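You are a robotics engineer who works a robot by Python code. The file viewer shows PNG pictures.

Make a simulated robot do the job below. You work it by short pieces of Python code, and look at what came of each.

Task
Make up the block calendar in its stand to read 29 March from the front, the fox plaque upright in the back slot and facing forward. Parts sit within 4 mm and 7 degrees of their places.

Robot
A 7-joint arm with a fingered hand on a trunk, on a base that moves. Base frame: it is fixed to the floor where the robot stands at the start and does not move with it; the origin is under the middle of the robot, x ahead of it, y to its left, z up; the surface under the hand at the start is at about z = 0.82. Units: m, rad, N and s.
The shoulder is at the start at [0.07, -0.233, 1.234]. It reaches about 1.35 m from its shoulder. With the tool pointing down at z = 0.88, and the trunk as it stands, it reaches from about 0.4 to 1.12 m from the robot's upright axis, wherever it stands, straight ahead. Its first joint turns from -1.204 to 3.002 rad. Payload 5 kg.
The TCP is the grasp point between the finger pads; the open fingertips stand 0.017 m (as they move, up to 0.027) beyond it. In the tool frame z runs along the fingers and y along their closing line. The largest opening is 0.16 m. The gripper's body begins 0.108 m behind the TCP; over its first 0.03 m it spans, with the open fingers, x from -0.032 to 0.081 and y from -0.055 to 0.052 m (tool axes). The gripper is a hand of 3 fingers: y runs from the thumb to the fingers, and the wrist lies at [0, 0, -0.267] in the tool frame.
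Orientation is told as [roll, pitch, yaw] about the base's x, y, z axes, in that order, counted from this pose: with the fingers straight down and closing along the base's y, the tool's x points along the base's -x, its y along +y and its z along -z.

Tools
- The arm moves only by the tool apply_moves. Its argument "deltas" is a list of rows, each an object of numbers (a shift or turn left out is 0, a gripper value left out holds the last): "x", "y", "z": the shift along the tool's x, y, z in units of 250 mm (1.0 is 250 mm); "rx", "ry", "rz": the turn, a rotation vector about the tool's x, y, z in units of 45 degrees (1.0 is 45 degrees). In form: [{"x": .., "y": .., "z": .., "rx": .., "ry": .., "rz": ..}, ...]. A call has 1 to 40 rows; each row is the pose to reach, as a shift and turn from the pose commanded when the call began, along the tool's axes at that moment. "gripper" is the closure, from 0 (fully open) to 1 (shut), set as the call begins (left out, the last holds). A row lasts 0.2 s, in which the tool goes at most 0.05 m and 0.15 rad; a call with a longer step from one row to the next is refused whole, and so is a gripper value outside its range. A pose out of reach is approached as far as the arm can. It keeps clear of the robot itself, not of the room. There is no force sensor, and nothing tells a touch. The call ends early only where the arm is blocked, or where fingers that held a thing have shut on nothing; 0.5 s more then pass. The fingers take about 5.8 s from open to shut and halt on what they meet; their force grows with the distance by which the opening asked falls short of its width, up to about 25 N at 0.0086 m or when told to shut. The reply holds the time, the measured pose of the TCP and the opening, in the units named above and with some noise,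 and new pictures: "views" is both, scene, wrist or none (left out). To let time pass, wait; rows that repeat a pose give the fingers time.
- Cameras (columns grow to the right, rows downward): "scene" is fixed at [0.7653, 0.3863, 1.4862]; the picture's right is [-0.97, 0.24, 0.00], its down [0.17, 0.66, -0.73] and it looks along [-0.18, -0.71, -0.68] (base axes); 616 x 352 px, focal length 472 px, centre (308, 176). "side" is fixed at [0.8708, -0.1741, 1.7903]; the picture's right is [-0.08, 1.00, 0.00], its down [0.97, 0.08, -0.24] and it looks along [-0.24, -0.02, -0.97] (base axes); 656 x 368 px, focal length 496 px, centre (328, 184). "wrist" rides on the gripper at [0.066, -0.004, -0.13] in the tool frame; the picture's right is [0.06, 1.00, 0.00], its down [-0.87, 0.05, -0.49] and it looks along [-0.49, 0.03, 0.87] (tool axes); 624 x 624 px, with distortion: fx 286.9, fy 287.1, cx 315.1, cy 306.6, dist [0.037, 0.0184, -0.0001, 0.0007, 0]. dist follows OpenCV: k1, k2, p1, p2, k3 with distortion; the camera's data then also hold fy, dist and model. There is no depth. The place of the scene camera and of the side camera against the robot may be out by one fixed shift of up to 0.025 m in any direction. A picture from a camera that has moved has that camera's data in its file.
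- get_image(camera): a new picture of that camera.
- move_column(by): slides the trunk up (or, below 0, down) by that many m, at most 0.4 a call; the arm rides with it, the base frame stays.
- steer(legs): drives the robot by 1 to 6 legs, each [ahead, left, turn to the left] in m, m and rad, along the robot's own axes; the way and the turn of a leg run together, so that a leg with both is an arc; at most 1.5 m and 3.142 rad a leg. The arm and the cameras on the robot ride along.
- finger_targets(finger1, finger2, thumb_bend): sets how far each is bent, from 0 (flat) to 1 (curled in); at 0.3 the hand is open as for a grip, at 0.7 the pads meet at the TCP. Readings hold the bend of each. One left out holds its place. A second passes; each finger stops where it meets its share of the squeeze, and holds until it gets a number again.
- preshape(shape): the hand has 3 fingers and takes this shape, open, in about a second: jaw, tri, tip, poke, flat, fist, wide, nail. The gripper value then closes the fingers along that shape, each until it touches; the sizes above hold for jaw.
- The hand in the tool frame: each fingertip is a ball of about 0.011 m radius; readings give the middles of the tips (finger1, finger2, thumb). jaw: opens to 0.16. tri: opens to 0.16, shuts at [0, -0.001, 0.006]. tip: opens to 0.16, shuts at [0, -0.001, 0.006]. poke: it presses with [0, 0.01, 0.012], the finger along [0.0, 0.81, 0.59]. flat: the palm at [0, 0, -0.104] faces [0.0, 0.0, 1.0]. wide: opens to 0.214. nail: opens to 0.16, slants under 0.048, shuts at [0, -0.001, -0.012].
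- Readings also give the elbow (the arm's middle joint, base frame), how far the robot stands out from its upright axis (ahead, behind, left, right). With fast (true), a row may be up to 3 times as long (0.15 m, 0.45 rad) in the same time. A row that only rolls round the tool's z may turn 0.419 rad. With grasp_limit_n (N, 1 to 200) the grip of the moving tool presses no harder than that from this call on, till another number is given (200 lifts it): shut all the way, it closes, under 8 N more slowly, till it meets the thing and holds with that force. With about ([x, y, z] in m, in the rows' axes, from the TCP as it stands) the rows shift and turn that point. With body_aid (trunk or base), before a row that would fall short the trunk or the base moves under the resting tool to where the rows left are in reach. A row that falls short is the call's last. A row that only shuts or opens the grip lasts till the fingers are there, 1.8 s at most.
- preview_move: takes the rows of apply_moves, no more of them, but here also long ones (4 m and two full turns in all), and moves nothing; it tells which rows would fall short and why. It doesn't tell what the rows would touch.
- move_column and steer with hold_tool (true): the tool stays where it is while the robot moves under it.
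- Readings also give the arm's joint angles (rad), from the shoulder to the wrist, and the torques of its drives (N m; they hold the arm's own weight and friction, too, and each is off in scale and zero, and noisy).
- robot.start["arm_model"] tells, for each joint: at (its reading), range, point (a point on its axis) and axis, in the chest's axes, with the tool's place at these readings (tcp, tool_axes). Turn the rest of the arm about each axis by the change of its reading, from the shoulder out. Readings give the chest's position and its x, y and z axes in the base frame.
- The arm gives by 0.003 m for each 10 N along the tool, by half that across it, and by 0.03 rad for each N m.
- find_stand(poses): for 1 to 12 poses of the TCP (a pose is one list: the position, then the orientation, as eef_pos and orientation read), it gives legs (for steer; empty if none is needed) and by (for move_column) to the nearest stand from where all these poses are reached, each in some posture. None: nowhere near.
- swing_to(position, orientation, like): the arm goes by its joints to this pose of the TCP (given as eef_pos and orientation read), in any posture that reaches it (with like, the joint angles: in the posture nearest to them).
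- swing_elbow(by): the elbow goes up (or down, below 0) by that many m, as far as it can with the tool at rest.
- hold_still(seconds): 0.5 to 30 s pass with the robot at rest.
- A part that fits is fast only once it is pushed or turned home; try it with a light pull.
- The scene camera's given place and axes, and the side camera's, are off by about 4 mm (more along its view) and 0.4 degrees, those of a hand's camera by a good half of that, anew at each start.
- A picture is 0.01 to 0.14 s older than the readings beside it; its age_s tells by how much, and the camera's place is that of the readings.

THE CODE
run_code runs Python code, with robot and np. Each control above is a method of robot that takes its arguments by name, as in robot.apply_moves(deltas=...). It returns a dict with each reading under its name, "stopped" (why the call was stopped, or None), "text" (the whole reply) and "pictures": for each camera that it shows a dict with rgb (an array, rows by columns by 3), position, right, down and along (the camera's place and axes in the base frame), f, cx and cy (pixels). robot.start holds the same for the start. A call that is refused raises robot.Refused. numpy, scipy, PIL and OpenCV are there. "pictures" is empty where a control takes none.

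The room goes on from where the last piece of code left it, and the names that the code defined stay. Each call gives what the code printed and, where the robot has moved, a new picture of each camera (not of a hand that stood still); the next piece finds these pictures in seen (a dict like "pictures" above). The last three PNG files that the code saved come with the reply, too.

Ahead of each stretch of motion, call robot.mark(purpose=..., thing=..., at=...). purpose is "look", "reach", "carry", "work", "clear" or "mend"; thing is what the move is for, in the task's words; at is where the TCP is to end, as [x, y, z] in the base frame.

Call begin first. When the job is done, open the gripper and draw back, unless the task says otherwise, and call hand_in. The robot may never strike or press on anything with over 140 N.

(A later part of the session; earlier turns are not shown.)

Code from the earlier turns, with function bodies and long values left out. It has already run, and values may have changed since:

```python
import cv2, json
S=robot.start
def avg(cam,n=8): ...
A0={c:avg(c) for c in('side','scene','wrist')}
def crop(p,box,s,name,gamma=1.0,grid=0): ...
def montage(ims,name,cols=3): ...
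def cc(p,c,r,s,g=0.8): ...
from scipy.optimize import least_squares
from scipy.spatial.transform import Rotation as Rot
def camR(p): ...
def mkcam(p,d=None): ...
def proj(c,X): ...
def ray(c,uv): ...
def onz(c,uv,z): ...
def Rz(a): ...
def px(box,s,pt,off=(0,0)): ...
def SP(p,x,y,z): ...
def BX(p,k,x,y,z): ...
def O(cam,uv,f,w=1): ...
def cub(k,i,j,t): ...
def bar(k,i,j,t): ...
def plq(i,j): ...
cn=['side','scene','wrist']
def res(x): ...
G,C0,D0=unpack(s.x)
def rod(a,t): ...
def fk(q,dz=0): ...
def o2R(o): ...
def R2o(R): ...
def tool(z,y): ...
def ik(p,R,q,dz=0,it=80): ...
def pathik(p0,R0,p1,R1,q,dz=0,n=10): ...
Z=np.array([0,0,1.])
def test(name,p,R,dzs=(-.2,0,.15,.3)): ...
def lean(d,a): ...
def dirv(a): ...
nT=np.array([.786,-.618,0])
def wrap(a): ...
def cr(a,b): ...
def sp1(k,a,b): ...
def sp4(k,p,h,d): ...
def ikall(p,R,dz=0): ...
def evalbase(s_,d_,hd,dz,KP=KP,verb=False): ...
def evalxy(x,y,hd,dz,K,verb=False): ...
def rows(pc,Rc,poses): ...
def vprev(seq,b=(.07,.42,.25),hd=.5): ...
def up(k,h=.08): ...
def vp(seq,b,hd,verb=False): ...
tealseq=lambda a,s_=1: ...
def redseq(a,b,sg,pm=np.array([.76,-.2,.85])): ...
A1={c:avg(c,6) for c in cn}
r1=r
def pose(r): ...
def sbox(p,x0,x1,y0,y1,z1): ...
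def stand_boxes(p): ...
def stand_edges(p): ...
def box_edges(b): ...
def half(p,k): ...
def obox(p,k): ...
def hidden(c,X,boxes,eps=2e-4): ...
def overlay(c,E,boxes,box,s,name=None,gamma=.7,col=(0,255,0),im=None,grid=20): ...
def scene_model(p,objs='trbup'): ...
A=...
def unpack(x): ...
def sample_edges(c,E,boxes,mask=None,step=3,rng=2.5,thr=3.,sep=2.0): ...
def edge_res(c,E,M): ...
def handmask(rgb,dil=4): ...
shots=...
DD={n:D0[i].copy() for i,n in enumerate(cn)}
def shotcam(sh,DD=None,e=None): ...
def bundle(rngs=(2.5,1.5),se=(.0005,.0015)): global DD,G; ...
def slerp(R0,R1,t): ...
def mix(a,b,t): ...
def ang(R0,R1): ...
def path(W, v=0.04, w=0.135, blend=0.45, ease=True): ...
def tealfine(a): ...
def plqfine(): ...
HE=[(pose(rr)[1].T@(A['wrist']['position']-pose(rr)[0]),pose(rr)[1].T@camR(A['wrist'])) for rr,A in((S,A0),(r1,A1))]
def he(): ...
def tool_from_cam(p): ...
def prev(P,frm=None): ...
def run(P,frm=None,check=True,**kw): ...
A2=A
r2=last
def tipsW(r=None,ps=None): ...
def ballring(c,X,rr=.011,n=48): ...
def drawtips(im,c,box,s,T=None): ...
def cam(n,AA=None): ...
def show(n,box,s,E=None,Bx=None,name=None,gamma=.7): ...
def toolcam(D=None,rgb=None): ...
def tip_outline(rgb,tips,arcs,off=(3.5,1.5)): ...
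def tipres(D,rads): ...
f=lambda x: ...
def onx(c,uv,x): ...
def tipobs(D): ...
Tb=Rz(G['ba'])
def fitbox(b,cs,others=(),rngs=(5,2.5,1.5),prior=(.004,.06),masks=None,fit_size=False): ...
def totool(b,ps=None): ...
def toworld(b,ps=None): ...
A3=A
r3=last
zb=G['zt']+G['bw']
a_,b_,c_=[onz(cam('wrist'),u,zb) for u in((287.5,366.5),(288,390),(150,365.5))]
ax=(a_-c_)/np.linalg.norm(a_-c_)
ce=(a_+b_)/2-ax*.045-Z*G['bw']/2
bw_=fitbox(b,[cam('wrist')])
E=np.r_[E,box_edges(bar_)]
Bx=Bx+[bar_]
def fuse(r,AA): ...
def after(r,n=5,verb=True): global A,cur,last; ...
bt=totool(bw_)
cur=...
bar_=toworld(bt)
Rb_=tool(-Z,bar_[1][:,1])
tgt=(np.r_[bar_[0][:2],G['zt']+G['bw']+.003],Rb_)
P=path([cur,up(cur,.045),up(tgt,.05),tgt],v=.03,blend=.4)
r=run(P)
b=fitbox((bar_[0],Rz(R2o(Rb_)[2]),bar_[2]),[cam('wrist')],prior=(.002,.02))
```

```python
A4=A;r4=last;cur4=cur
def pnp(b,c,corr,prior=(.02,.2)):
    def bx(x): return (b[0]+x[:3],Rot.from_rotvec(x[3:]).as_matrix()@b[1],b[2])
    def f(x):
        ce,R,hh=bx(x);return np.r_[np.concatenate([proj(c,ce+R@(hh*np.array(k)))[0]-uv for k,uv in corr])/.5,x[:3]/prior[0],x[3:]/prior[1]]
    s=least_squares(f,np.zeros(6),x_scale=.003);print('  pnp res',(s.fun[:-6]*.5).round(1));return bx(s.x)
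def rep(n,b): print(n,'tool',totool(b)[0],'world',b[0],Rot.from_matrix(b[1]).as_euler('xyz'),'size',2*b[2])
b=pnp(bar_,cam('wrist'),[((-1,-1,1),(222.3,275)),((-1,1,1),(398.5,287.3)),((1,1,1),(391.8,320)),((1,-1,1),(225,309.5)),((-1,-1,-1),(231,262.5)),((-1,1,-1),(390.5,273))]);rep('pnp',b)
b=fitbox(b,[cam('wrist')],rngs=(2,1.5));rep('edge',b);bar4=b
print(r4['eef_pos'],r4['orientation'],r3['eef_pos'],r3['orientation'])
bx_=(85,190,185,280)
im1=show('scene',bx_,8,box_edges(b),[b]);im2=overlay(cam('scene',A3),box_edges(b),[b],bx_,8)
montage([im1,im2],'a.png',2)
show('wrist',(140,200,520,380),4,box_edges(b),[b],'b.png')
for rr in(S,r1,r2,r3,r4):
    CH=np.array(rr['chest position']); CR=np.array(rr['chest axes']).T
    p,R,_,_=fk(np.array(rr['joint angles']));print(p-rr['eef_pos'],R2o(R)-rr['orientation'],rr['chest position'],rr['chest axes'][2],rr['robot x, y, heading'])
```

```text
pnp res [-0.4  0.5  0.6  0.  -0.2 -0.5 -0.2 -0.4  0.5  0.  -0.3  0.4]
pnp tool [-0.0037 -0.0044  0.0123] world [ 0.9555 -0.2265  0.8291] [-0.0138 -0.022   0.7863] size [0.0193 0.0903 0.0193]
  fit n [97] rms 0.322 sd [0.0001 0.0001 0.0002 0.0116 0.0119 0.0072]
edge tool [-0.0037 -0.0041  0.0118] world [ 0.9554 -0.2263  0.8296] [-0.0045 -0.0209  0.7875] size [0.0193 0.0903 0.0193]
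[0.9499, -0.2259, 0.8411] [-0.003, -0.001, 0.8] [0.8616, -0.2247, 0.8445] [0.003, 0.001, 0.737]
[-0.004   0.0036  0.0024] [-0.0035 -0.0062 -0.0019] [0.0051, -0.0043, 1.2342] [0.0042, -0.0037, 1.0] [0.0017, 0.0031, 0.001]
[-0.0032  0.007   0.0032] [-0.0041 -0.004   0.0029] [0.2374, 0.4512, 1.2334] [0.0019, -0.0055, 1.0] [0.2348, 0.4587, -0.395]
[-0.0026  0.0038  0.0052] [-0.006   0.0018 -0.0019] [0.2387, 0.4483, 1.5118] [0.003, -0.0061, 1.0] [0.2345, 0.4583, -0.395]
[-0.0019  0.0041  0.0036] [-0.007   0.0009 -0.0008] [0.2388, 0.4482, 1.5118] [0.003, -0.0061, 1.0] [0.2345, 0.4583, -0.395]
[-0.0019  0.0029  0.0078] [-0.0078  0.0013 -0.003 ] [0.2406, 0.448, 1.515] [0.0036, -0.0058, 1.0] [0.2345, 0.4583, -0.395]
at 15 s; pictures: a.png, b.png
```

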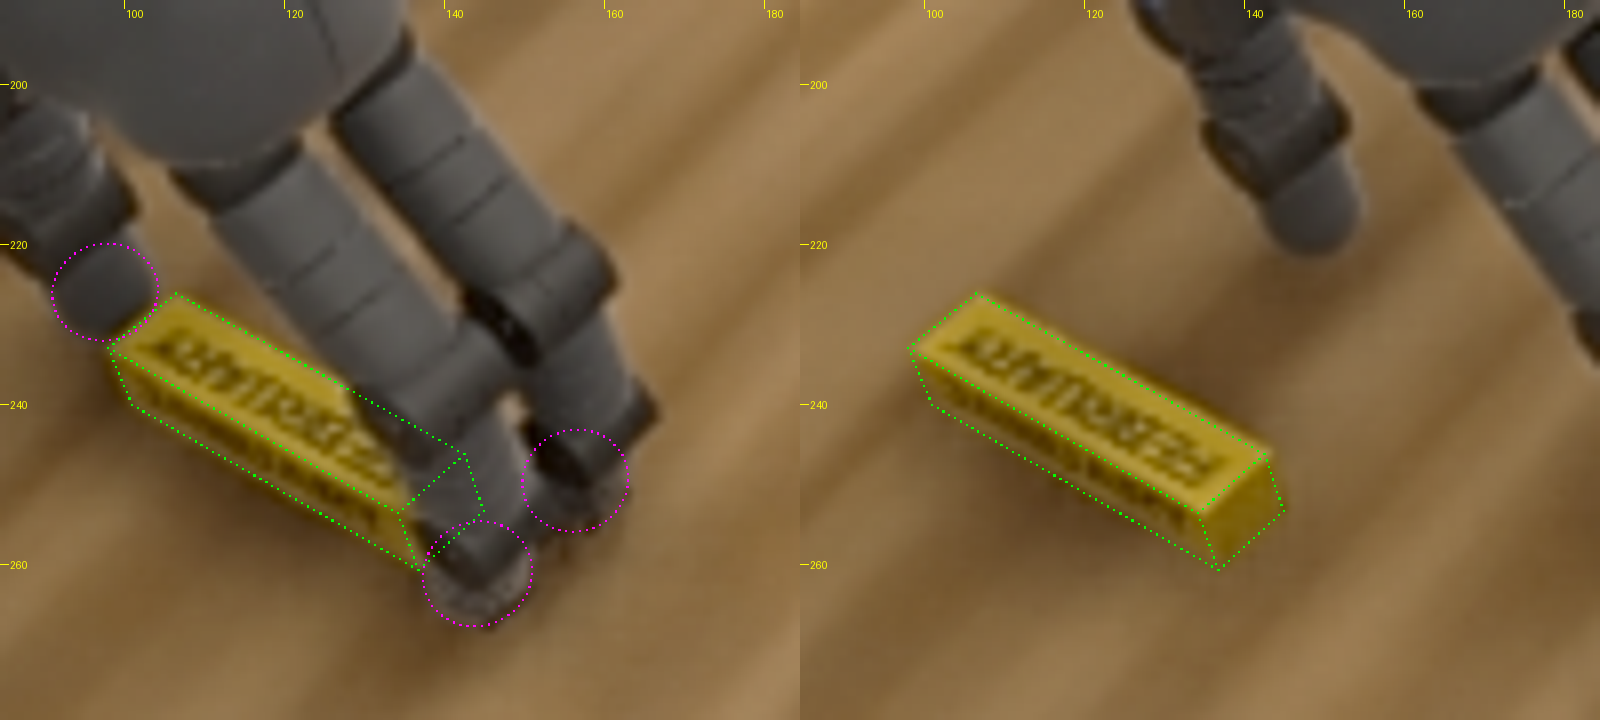

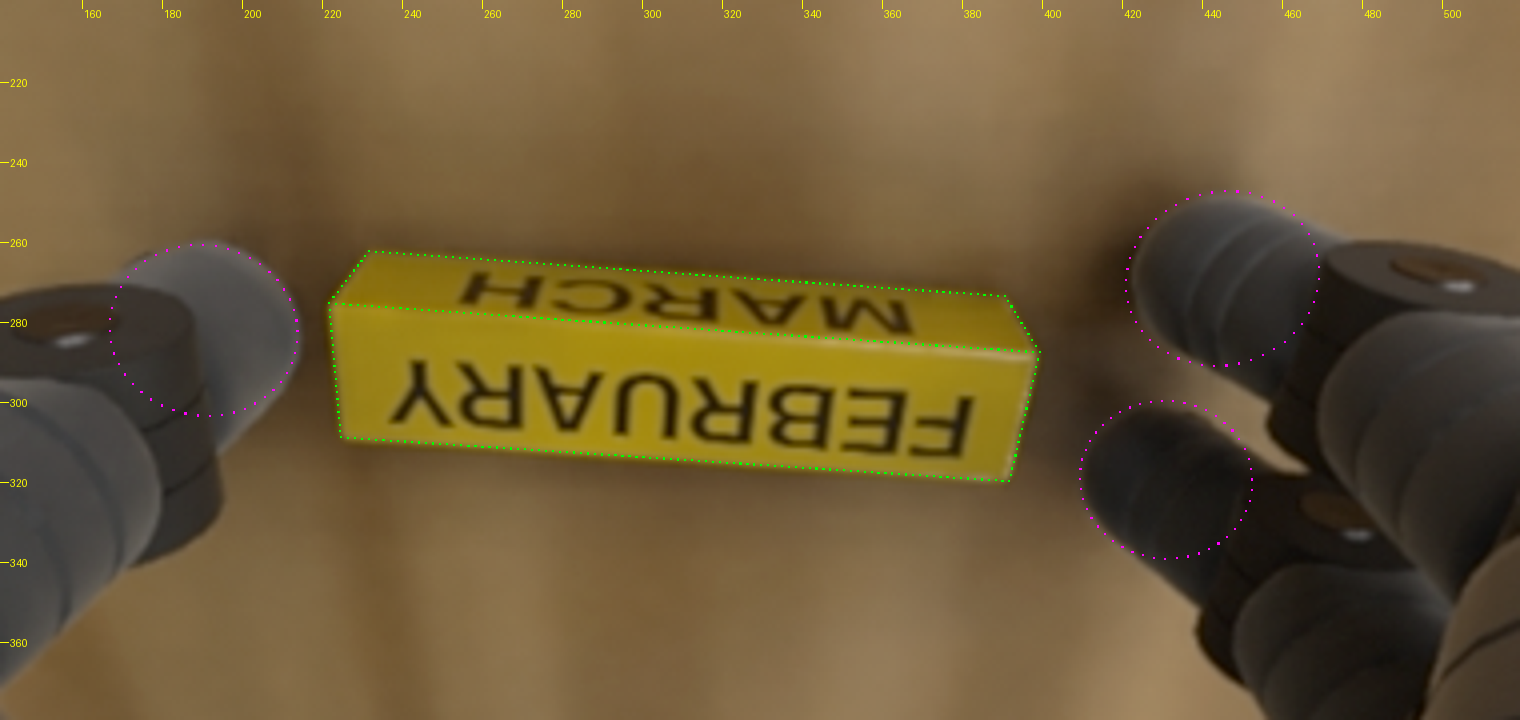

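```python
Rb_=tool(-Z,bar4[1][:,1]);tgt=(np.r_[bar4[0][:2],cur[0][2]+.0015],Rb_)
robot.mark(purpose='reach',thing='March month bar',at=tgt[0].round(3).tolist())
r=run([mix(cur,tgt,.7),tgt]);after(r)
b=fitbox(bar4,[cam('wrist')],rngs=(4,2,1.5));rep('bar',b);bt=totool(b)
if abs(bt[0][0])<.0013 and abs(bt[0][1])<.003:
    r=run([cur,cur],gripper=1.0,grasp_limit_n=8,check=False);after(r)
    b=fitbox(b,[cam('wrist')],rngs=(4,2,1.5));rep('bar',b)
show('wrist',(140,200,520,380),4,box_edges(b),[b],'a.png')
```

```text
stopped None; time_s 16.0; grip_width 0.1081; bend [0.43, 0.43, 0.43]; fingertips [[0.0148, 0.0634, 0.0075], [-0.0148, 0.0638, 0.0067], [0.0003, -0.0662, 0.0053]]; joint angles [1.456, 0.492, -2.142, 1.031, -0.965, 0.206, -0.55]; elbow [0.5809, -0.197, 1.4356];
pose [ 0.9545 -0.2286  0.8448] [-0.0039 -0.0023  0.7916]
  fit n [96] rms 0.322 sd [0.0001 0.0001 0.0003 0.0118 0.0123 0.0069]
bar tool [-0.0005  0.0009  0.0147] world [ 0.9542 -0.2277  0.8301] [-0.0137 -0.015   0.7854] size [0.0193 0.0903 0.0193]
stopped None; time_s 17.9; grip_width 0.0843; bend [0.5, 0.5, 0.48]; fingertips [[0.015, 0.0506, 0.0067], [-0.0147, 0.0513, 0.0065], [0.0003, -0.0563, 0.0045]]; joint angles [1.457, 0.492, -2.142, 1.033, -0.965, 0.204, -0.548]; elbow [0.5826, -0.1975, 1.4363];
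pose [ 0.9545 -0.2285  0.8447] [-0.0042 -0.0024  0.7917]
  fit n [77] rms 0.308 sd [0.0004 0.0002 0.0006 0.0149 0.015  0.0093]
bar tool [ 0.001  -0.0009  0.0126] world [ 0.9545 -0.2299  0.8321] [-0.0112 -0.0276  0.7728] size [0.0193 0.0903 0.0193]
at 18 s; pictures: scene, wrist, side, a.png
```

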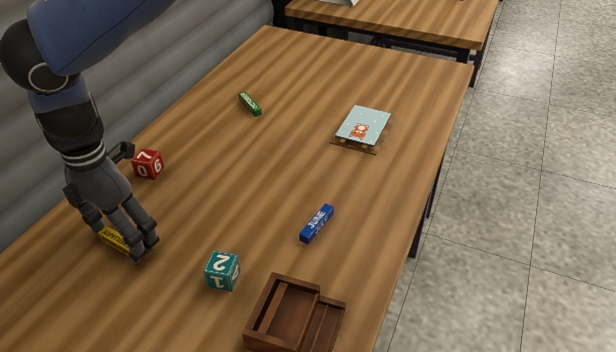

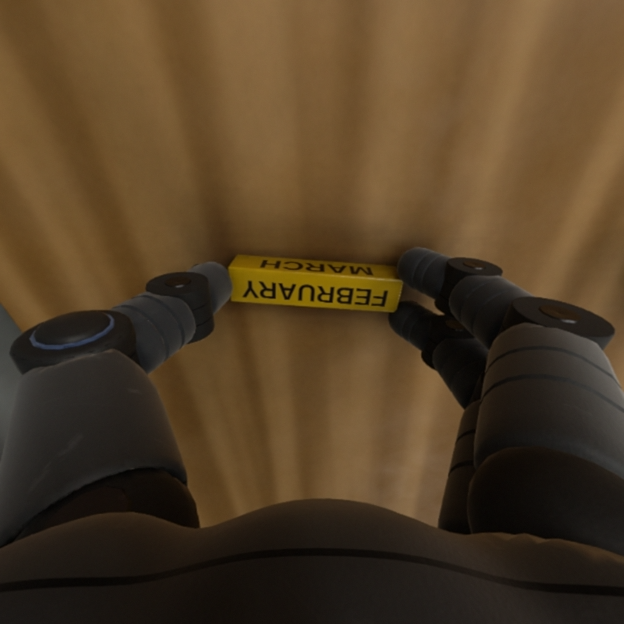

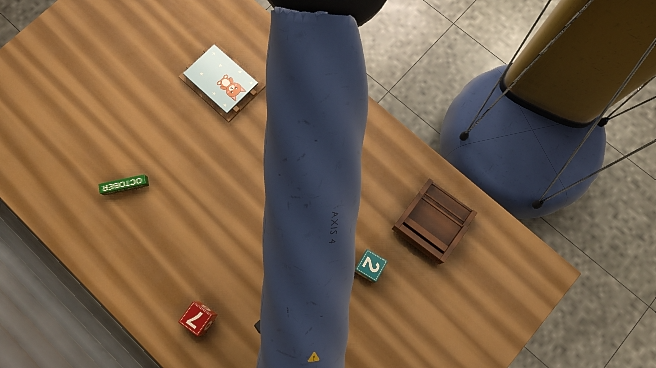

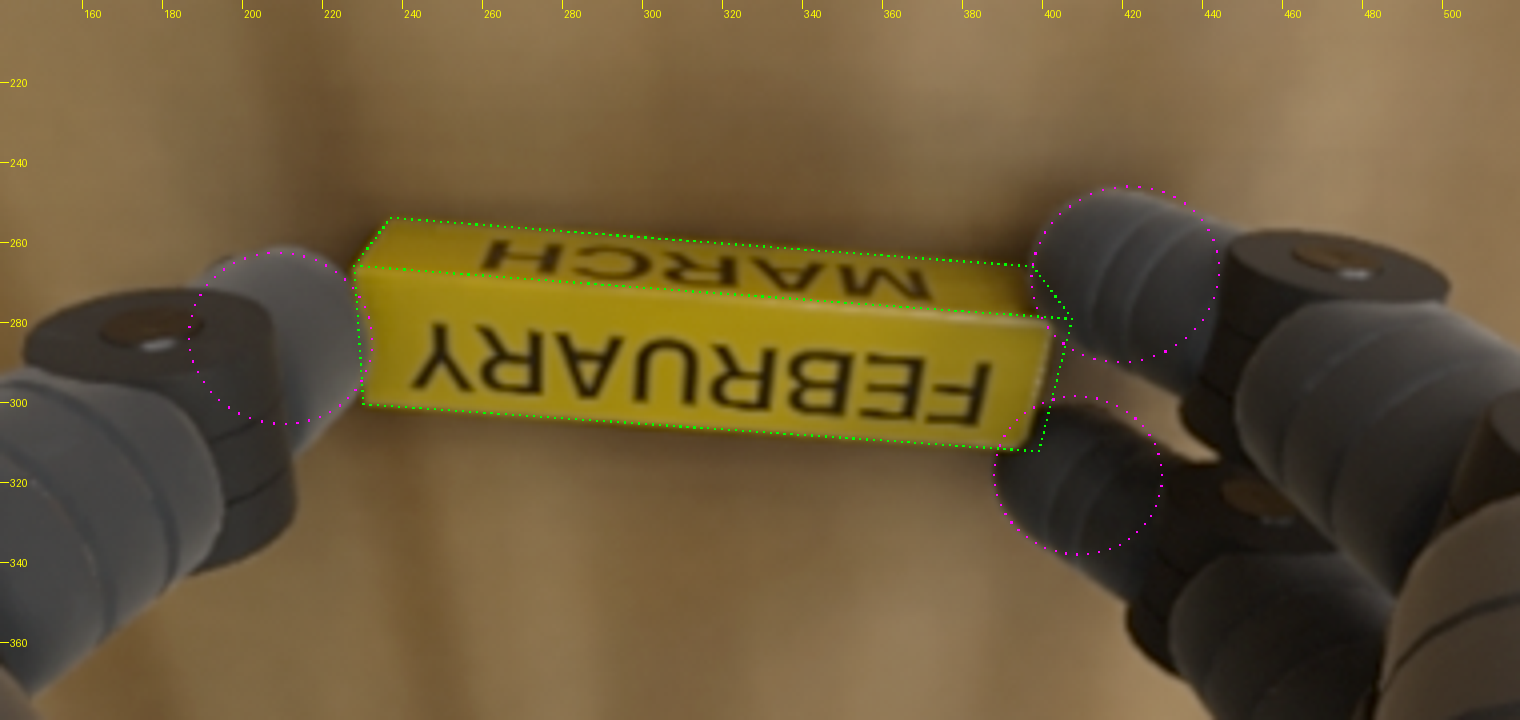

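```python
def colmask(rgb,kind,dil=3):
    h=cv2.cvtColor(rgb,cv2.COLOR_RGB2HSV).astype(int)
    m={'y':(h[...,0]>19)&(h[...,0]<32)&(h[...,1]>190),'t':(h[...,0]>55)&(h[...,0]<100)&(h[...,1]>50)&(h[...,2]>35),'r':((h[...,0]<7)|(h[...,0]>172))&(h[...,1]>160)}[kind].astype(np.uint8)
    m=cv2.morphologyEx(m,cv2.MORPH_OPEN,np.ones((3,3),np.uint8))
    return ~(cv2.dilate(m,np.ones((2*dil+1,2*dil+1),np.uint8))>0)
b=fitbox(b,[cam('wrist')],rngs=(6,2,1.5),masks=[colmask(A['wrist']['rgb'],'y',7)]);rep('bar',b);bt=totool(b)
Bk=Rz(G['sa'])[:,0];Lf=Rz(G['sa'])[:,1]
robot.mark(purpose='carry',thing='March month bar',at=SP(G,.1087,0,.036).round(3).tolist())
r=run([up(cur,.005),up(cur,.013),up(cur,.02)]);after(r)
b=fitbox(toworld(bt),[cam('wrist')],rngs=(4,2,1.5),masks=[colmask(A['wrist']['rgb'],'y',5)]);rep('bar',b);bt=totool(b)
show('wrist',(140,200,520,380),4,box_edges(b),[b],'a.png')
```

```text
fit n [96] rms 0.48299999999999993 sd [0.0002 0.0001 0.0003 0.0133 0.0142 0.008 ]
bar tool [-0.0001 -0.0017  0.0153] world [ 0.9558 -0.2296  0.8294] [-0.0254 -0.0183  0.767 ] size [0.0193 0.0903 0.0193]
stopped None; time_s 19.0; grip_width 0.0843; bend [0.5, 0.5, 0.48]; fingertips [[0.015, 0.0506, 0.0067], [-0.0147, 0.0513, 0.0065], [0.0003, -0.0563, 0.0045]]; joint angles [1.48, 0.499, -2.133, 1.052, -0.993, 0.209, -0.539]; elbow [0.5832, -0.2041, 1.4487];
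pose [ 0.9568 -0.2268  0.8647] [0.0016 0.0001 0.7825]
  fit n [91] rms 0.504 sd [0.0002 0.0001 0.0004 0.0128 0.0137 0.0077]
bar tool [-0.0001 -0.0016  0.0155] world [ 0.9579 -0.2279  0.8492] [-0.0405 -0.0146  0.7489] size [0.0193 0.0903 0.0193]
at 19 s; pictures: scene, wrist, side, a.png
```

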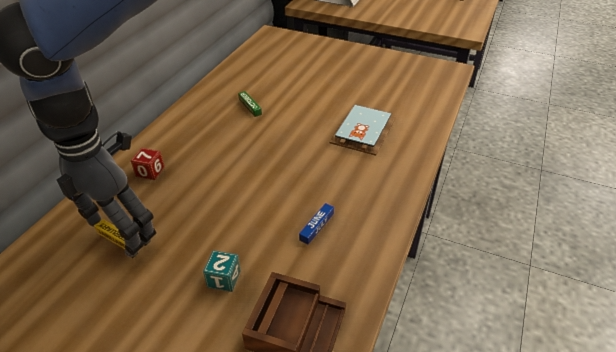

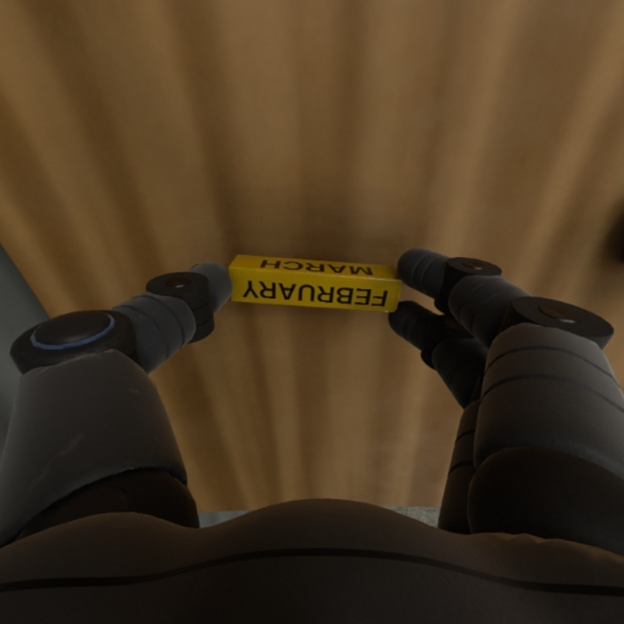

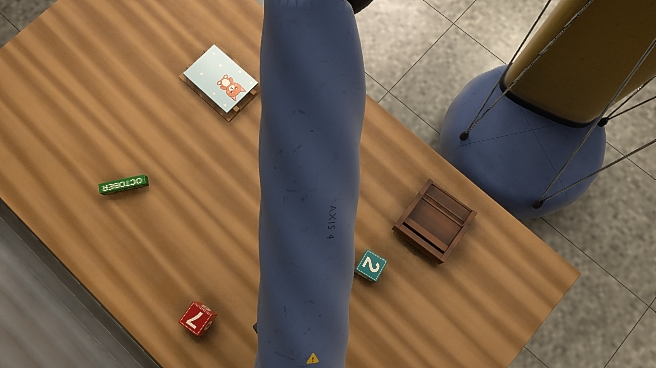

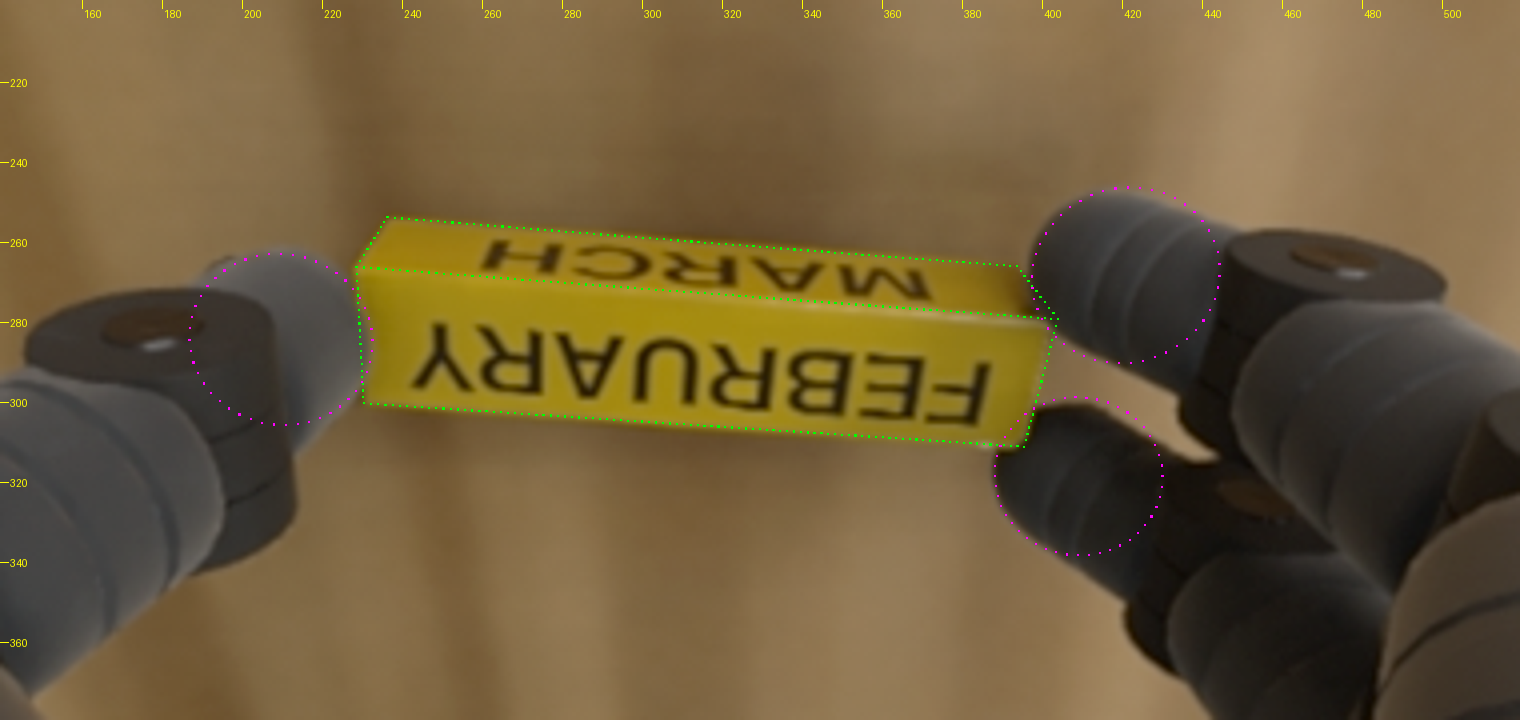

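```python
Rg=o2R([-0.0042,-0.0024,0.7917])
bt=(bt[0],Rg.T@Rz(.775),bt[2])
b=fitbox(toworld(bt),[cam('wrist')],rngs=(2,1.5),prior=(.004,np.array([.003,.003,.05])),masks=[colmask(A['wrist']['rgb'],'y',5)]);rep('bar',b);bt=totool(b)
def tcp_for(ce,R,bt): Rt=R@bt[1].T;return (ce-Rt@bt[0],Rt)
xc=(G['m1']+G['f0'])/2
tgt=tcp_for(SP(G,xc+.003,0,.042),Rz(G['sa']),bt)
P=path([cur,(cur[0]+[-.02,.015,.075],cur[1]),(tgt[0]+Z*.07-Bk*.008,tgt[1]),tgt],v=.035,blend=.3)
print(np.array([np.r_[(SP(G,0,0,0)-p[0])@Bk,(p[0]-SP(G,0,0,0))@Lf,p[0][2]-G['zt']-.025] for p in P]))
r=run(P);after(r);print(tgt[0],R2o(tgt[1]))
b=fitbox(toworld(bt),[cam('wrist')],rngs=(3,2,1.5),prior=(.002,.004),masks=[colmask(A['wrist']['rgb'],'y',5)]);rep('bar',b)
show('wrist',(140,200,520,480),4,np.r_[box_edges(b),stand_edges(G)],[b]+stand_boxes(G),'a.png')
```

```text
fit n [90] rms 0.5529999999999999 sd [0.0001 0.0001 0.0003 0.0029 0.0031 0.0026]
bar tool [-0.0002 -0.0018  0.0159] world [ 0.9582 -0.228   0.8489] [0.0053 0.0018 0.7685] size [0.0193 0.0903 0.0193]
[[-0.2844 -0.0486  0.033 ]
 [-0.2747 -0.048   0.0622]
 [-0.2548 -0.0459  0.0878]
 [-0.222  -0.0419  0.0943]
 [-0.1884 -0.0376  0.0952]
 [-0.1547 -0.0333  0.0961]
 [-0.1211 -0.029   0.0969]
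 [-0.0875 -0.0246  0.0977]
 [-0.0538 -0.0203  0.0986]
 [-0.0202 -0.016   0.0994]
 [ 0.0134 -0.0117  0.1002]
 [ 0.047  -0.0074  0.1011]
 [ 0.0807 -0.0031  0.1018]
 [ 0.1129  0.0011  0.0947]
 [ 0.1156  0.0019  0.0644]
 [ 0.1132  0.0019  0.0434]
 [ 0.112   0.0019  0.0329]]
stopped None; time_s 22.7; grip_width 0.0843; bend [0.5, 0.5, 0.48]; fingertips [[0.015, 0.0506, 0.0067], [-0.0145, 0.0512, 0.0077], [0.0003, -0.0563, 0.0045]]; joint angles [1.365, 0.796, -1.984, 2.089, -1.148, -0.405, 1.405]; elbow [0.4379, -0.2879, 1.417];
pose [0.644  0.0339 0.8781] [-0.0088 -0.004  -0.5609]
[0.6483 0.0348 0.8792] [-0.0038 -0.0016 -0.5635]
  fit n [90] rms 0.46199999999999997 sd [0.0001 0.0001 0.0003 0.0037 0.0035 0.0022]
bar tool [ 0.     -0.002   0.0153] world [0.6429 0.032  0.8629] [-0.0059 -0.0026 -0.5745] size [0.0193 0.0903 0.0193]
at 23 s; pictures: scene, wrist, side, a.png
```

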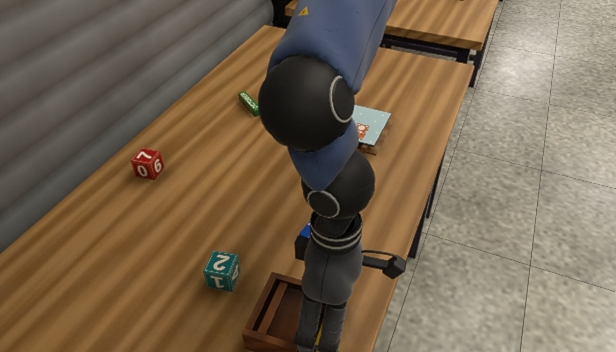

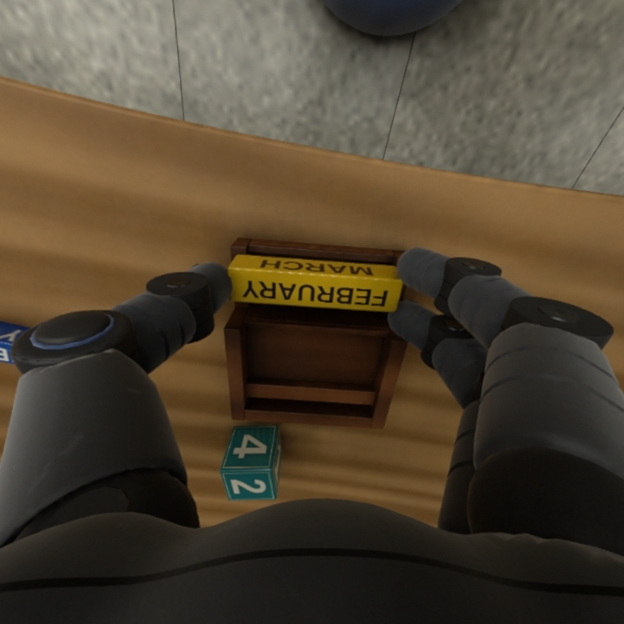

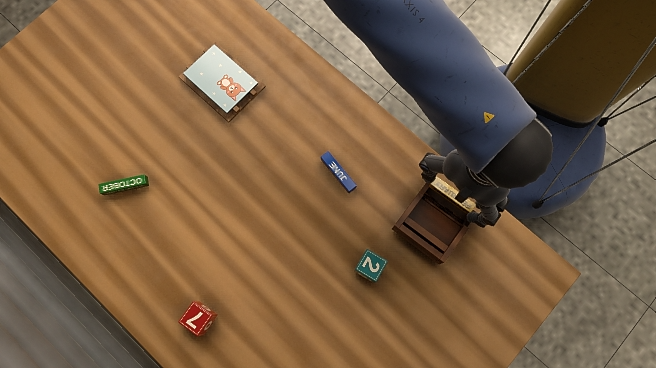

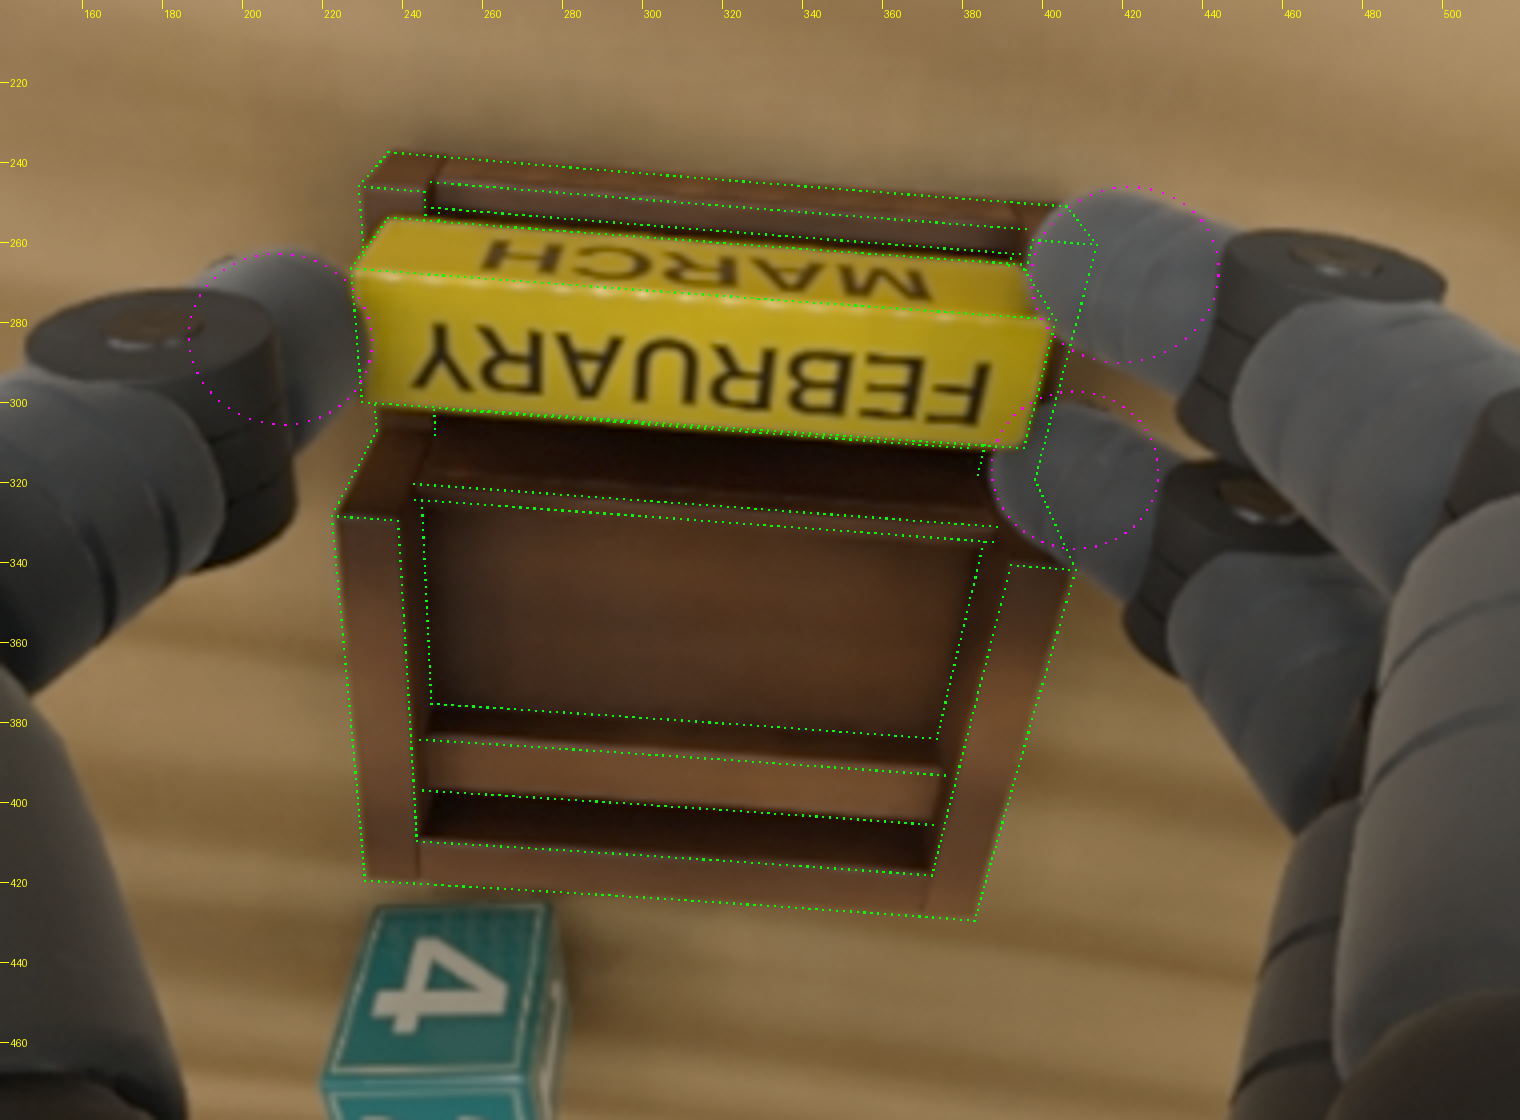

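```python
A5=A;bt=totool(b)
def grow(b,d=.002): return (b[0],b[1],b[2]+d)
def bright(p,g=.6):
    q=dict(p);q['rgb0']=p['rgb'];q['rgb']=(255*(p['rgb']/255.)**g).astype(np.uint8);return q
shots.append(dict(k='wrist',p=A['wrist'],objs='tu',occ=[grow(b)]))
bundle((2.5,1.5))
def localize(occ=(),extra=(),rngs=(4,2,1.5),verb=True):
    # corrects the tool pose against the stand; returns corrected pose and camera
    e=np.zeros(6);E=np.concatenate([stand_edges(G)]+[box_edges(x) for x in extra]);mk=handmask(A['wrist']['rgb'])
    for rng in rngs:
        M=sample_edges(mkcam(A['wrist'],DD['wrist']+e),E,stand_boxes(G)+list(occ)+list(extra),mk,rng=rng,thr=2)
        s=least_squares(lambda e:np.r_[edge_res(mkcam(A['wrist'],DD['wrist']+e),E,M)/.7,e[:3]/.001,e[3:]/.002],e,x_scale=.001,loss='soft_l1');e=s.x
    c=mkcam(A['wrist'],DD['wrist']+e);tc=toolcam();Rt=c['R']@tc['R'].T;ps=(c['t']-Rt@tc['t'],Rt)
    if verb: print('  localize n',len(M),'shift',ps[0]-cur[0],'rot',e[3:])
    return ps,c
def toS(X): return ((np.array(X)-SP(G,0,0,0))@Rz(G['sa']))*[-1,1,1]
def repS(n,b): print(n,'in stand',toS(b[0]),'rot',Rot.from_matrix(Rz(G['sa']).T@b[1]).as_rotvec())
ps,c=localize([grow(b)])
b=fitbox(toworld(bt,ps),[c],rngs=(2,1.5),prior=(.002,.003),masks=[colmask(A['wrist']['rgb'],'y',5)]);bt=totool(b,ps);repS('bar',b);print(toS(tipsW(ps=ps)))
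```

```text
{'zt': 0.8209, 'sx': 0.7412, 'sy': -0.0275, 'sa': -0.5782, 'W': 0.0565, 'wt': 0.0098, 'Lh': 0.0809, 'L': 0.124, 'H': 0.044, 'h': 0.0182, 'tx': 0.7875, 'ty': -0.1132, 'ta': -0.4532, 'c': 0.0424, 'rx': 0.9072, 'ry': -0.4207, 'ra': -0.5236, 'bx': 0.8615, 'by': -0.2249, 'ba': 0.7362, 'bl': 0.0903, 'bw': 0.0193, 'ux': 0.6057, 'uy': -0.1863, 'ua': -0.8247, 'px': 0.4263, 'py': -0.4463, 'pa': 0.9087, 'pl': 0.1314, 'pw': 0.0917, 'pz': 0.0202, 'bwall': 0.0113, 'd0': 0.0177, 'd1': 0.0306, 'dz': 0.0378, 'l0': 0.0773, 'lz': 0.0348, 'm0': 0.0947, 'm1': 0.0979, 'mz': 0.0147, 'f0': 0.1197, 'bf': 0.03, 'cf': 0.0091, 'sf': 0.01, 'pt': 0.004}
[[-0.0083  0.007   0.0069  0.0133 -0.004  -0.0003]
 [ 0.0018 -0.0025  0.0081  0.01   -0.005   0.0013]
 [-0.0014  0.0001 -0.0025  0.0043 -0.0054 -0.0015]
 [-0.0005  0.0001 -0.      0.     -0.      0.0006]
 [ 0.0007  0.0002  0.0002 -0.0014 -0.0012 -0.0006]
 [ 0.0005 -0.0004  0.0001  0.0006 -0.0006 -0.    ]
 [-0.0002  0.0002 -0.0002  0.0013  0.002  -0.0003]]
[('side', 238, 0.29), ('scene', 381, 0.44), ('wrist', 462, 0.39), ('wrist', 473, 0.41), ('wrist', 223, 0.46), ('wrist', 447, 0.37)]
  localize n 366 shift [-0.0001  0.0002  0.0002] rot [0.0003 0.0006 0.0008]
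  fit n [88] rms 0.427 sd [0.0002 0.0001 0.0003 0.0028 0.0028 0.0019]
bar in stand [ 0.1152 -0.0035  0.0428] rot [-0.0052 -0.0022  0.0028]
[[ 0.131   0.0487  0.0503]
 [ 0.1015  0.0498  0.0494]
 [ 0.1145 -0.0579  0.0534]]
at 23 s; pictures: none, as the robot has not moved
```

```python
tgt=tcp_for(SP(G,.1092,0,.0305),Rz(G['sa']),bt)
m=tcp_for(SP(G,.1098,-.0003,.039),Rz(G['sa']),bt)
r=run([mix(ps,m,.5),m,mix(m,tgt,.55),tgt],frm=ps);after(r)
def relook(kind,name='part',prior=(.002,.003),extra=(),occ=(),rngs=(2,1.5)):
    global ps,c,b,bt
    ps,c=localize([grow(toworld(bt))]+list(occ),extra)
    b=fitbox(toworld(bt,ps),[c],others=stand_boxes(G)+list(extra),rngs=rngs,prior=prior,masks=[colmask(A['wrist']['rgb'],kind,5)]);bt=totool(b,ps);repS(name,b);print(' in tool',bt[0]);print(toS(tipsW(ps=ps)))
relook('y','bar')
overlay(c,np.r_[box_edges(b),stand_edges(G)],[b]+stand_boxes(G),(140,200,520,480),4,'a.png');
```

```text
stopped None; time_s 23.8; grip_width 0.0843; bend [0.5, 0.5, 0.48]; fingertips [[0.015, 0.0506, 0.0067], [-0.0145, 0.0512, 0.0077], [0.0003, -0.0563, 0.0045]]; joint angles [1.347, 0.787, -1.979, 2.054, -1.129, -0.4, 1.377]; elbow [0.44, -0.2903, 1.408];
pose [0.6528 0.0338 0.8658] [-0.0003  0.0007 -0.561 ]
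  localize n 399 shift [0.0002 0.0005 0.0008] rot [-0.0003  0.0009  0.0005]
  fit n [90] rms 0.434 sd [0.0001 0.0001 0.0003 0.0028 0.0027 0.0019]
bar in stand [0.1076 0.0016 0.0308] rot [0.0031 0.0018 0.0028]
 in tool [ 0.     -0.0019  0.015 ]
[[ 0.1235  0.0539  0.0391]
 [ 0.094   0.055   0.0381]
 [ 0.1069 -0.0527  0.0412]]
at 24 s; pictures: scene, wrist, side, a.png
```

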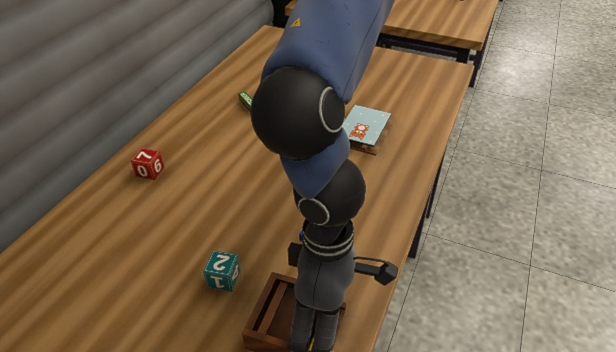

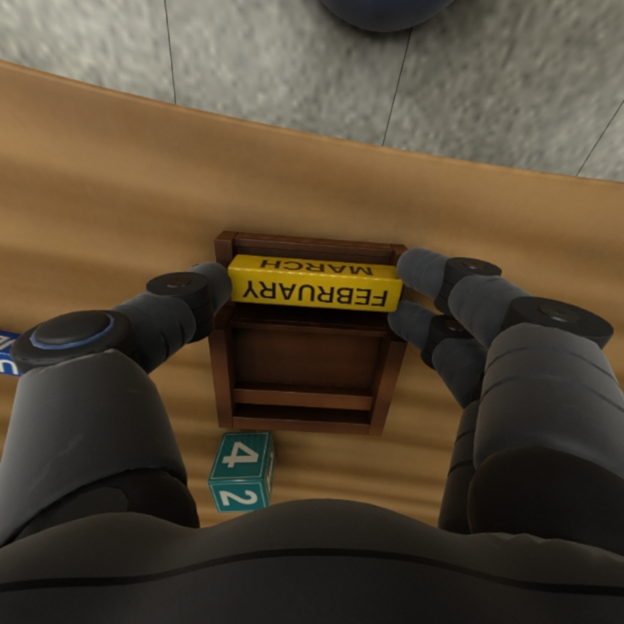

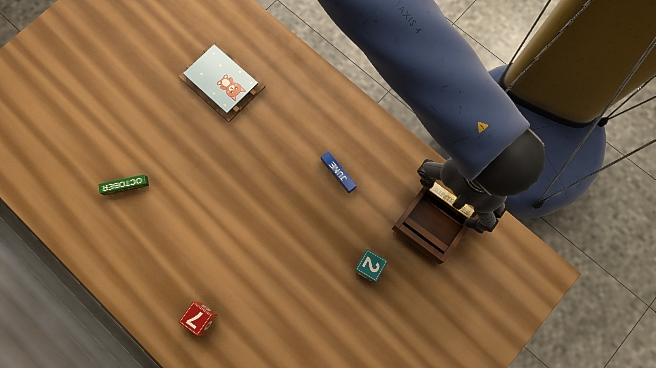

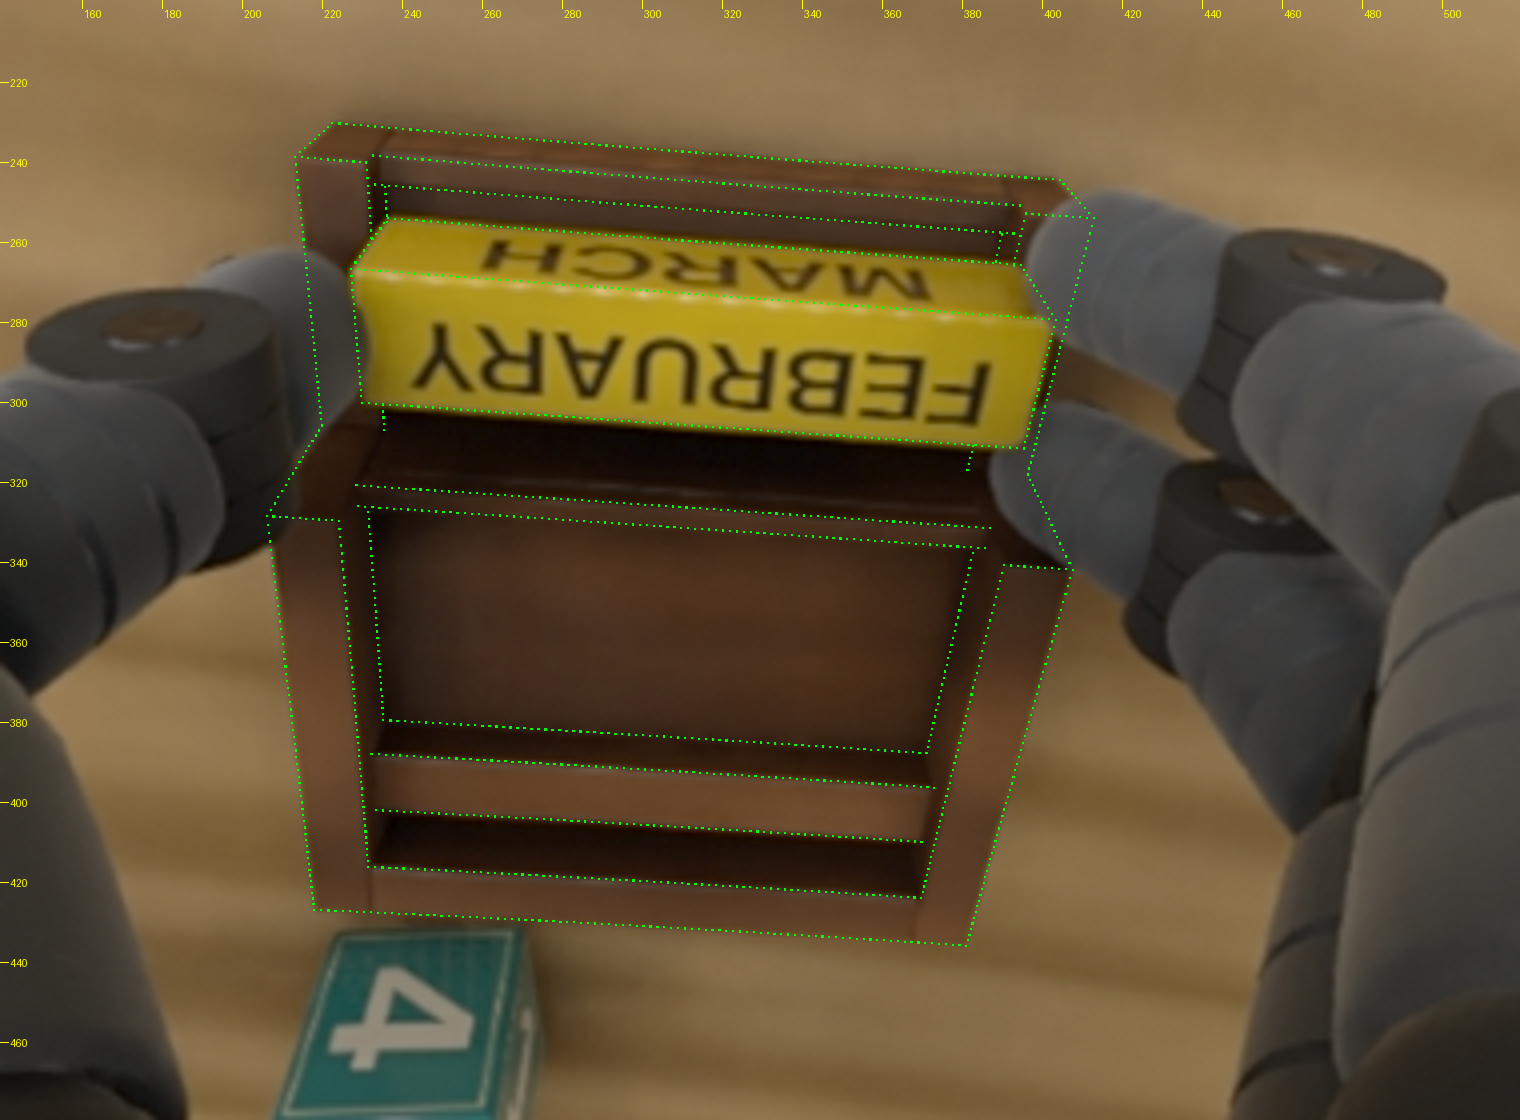

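```python
tgt=tcp_for(SP(G,.1089,0,.0283),Rz(G['sa']),bt)
r=run([mix(ps,tgt,.7),tgt],frm=ps);after(r);relook('y','bar')
e=toS(b[0])-[.1088,0,0]
if abs(e[0])<.0009 and abs(e[1])<.001:
    tgt=tcp_for(SP(G,.1089,0,.0215),Rz(G['sa']),bt)
    r=run([mix(ps,tgt,.4),mix(ps,tgt,.75),tgt],frm=ps);after(r);relook('y','bar')
overlay(c,np.r_[box_edges(b),stand_edges(G)],[b]+stand_boxes(G),(140,200,520,480),4,'a.png');
```

```text
stopped None; time_s 24.6; grip_width 0.0843; bend [0.5, 0.5, 0.48]; fingertips [[0.015, 0.0506, 0.0067], [-0.0145, 0.0512, 0.0077], [0.0003, -0.0563, 0.0045]]; joint angles [1.353, 0.782, -1.993, 2.054, -1.122, -0.405, 1.381]; elbow [0.4452, -0.2875, 1.4077];
pose [0.6523 0.0328 0.8636] [-0.005  -0.0016 -0.5625]
  localize n 402 shift [-0.0004  0.0005  0.0002] rot [-0.0003  0.0006 -0.0007]
  fit n [92] rms 0.44099999999999995 sd [0.0001 0.0001 0.0003 0.0028 0.0027 0.0019]
bar in stand [0.108 0.    0.028] rot [-0.0027 -0.0011  0.0019]
 in tool [ 0.    -0.002  0.015]
[[ 0.1238  0.0524  0.036 ]
 [ 0.0944  0.0535  0.0351]
 [ 0.1074 -0.0542  0.0388]]
stopped None; time_s 25.3; grip_width 0.084; bend [0.5, 0.5, 0.48]; fingertips [[0.0143, 0.0501, 0.0057], [-0.0146, 0.0509, 0.006], [0.0003, -0.0563, 0.0045]]; joint angles [1.34, 0.787, -1.991, 2.047, -1.108, -0.408, 1.374]; elbow [0.439, -0.2855, 1.4063];
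pose [0.652  0.0341 0.859 ] [ 0.0022 -0.0012 -0.5707]
  localize n 385 shift [-0.001  -0.0001  0.    ] rot [-0.0001  0.     -0.0013]
  fit n [92] rms 0.427 sd [0.0001 0.0001 0.0003 0.0028 0.0028 0.0019]
bar in stand [0.1091 0.0001 0.0233] rot [ 0.0035 -0.0001 -0.0065]
 in tool [-0.0001 -0.0022  0.0149]
[[ 0.1239  0.0522  0.0326]
 [ 0.095   0.0533  0.0323]
 [ 0.109  -0.0541  0.0336]]
at 25 s; pictures: scene, wrist, side, a.png
```

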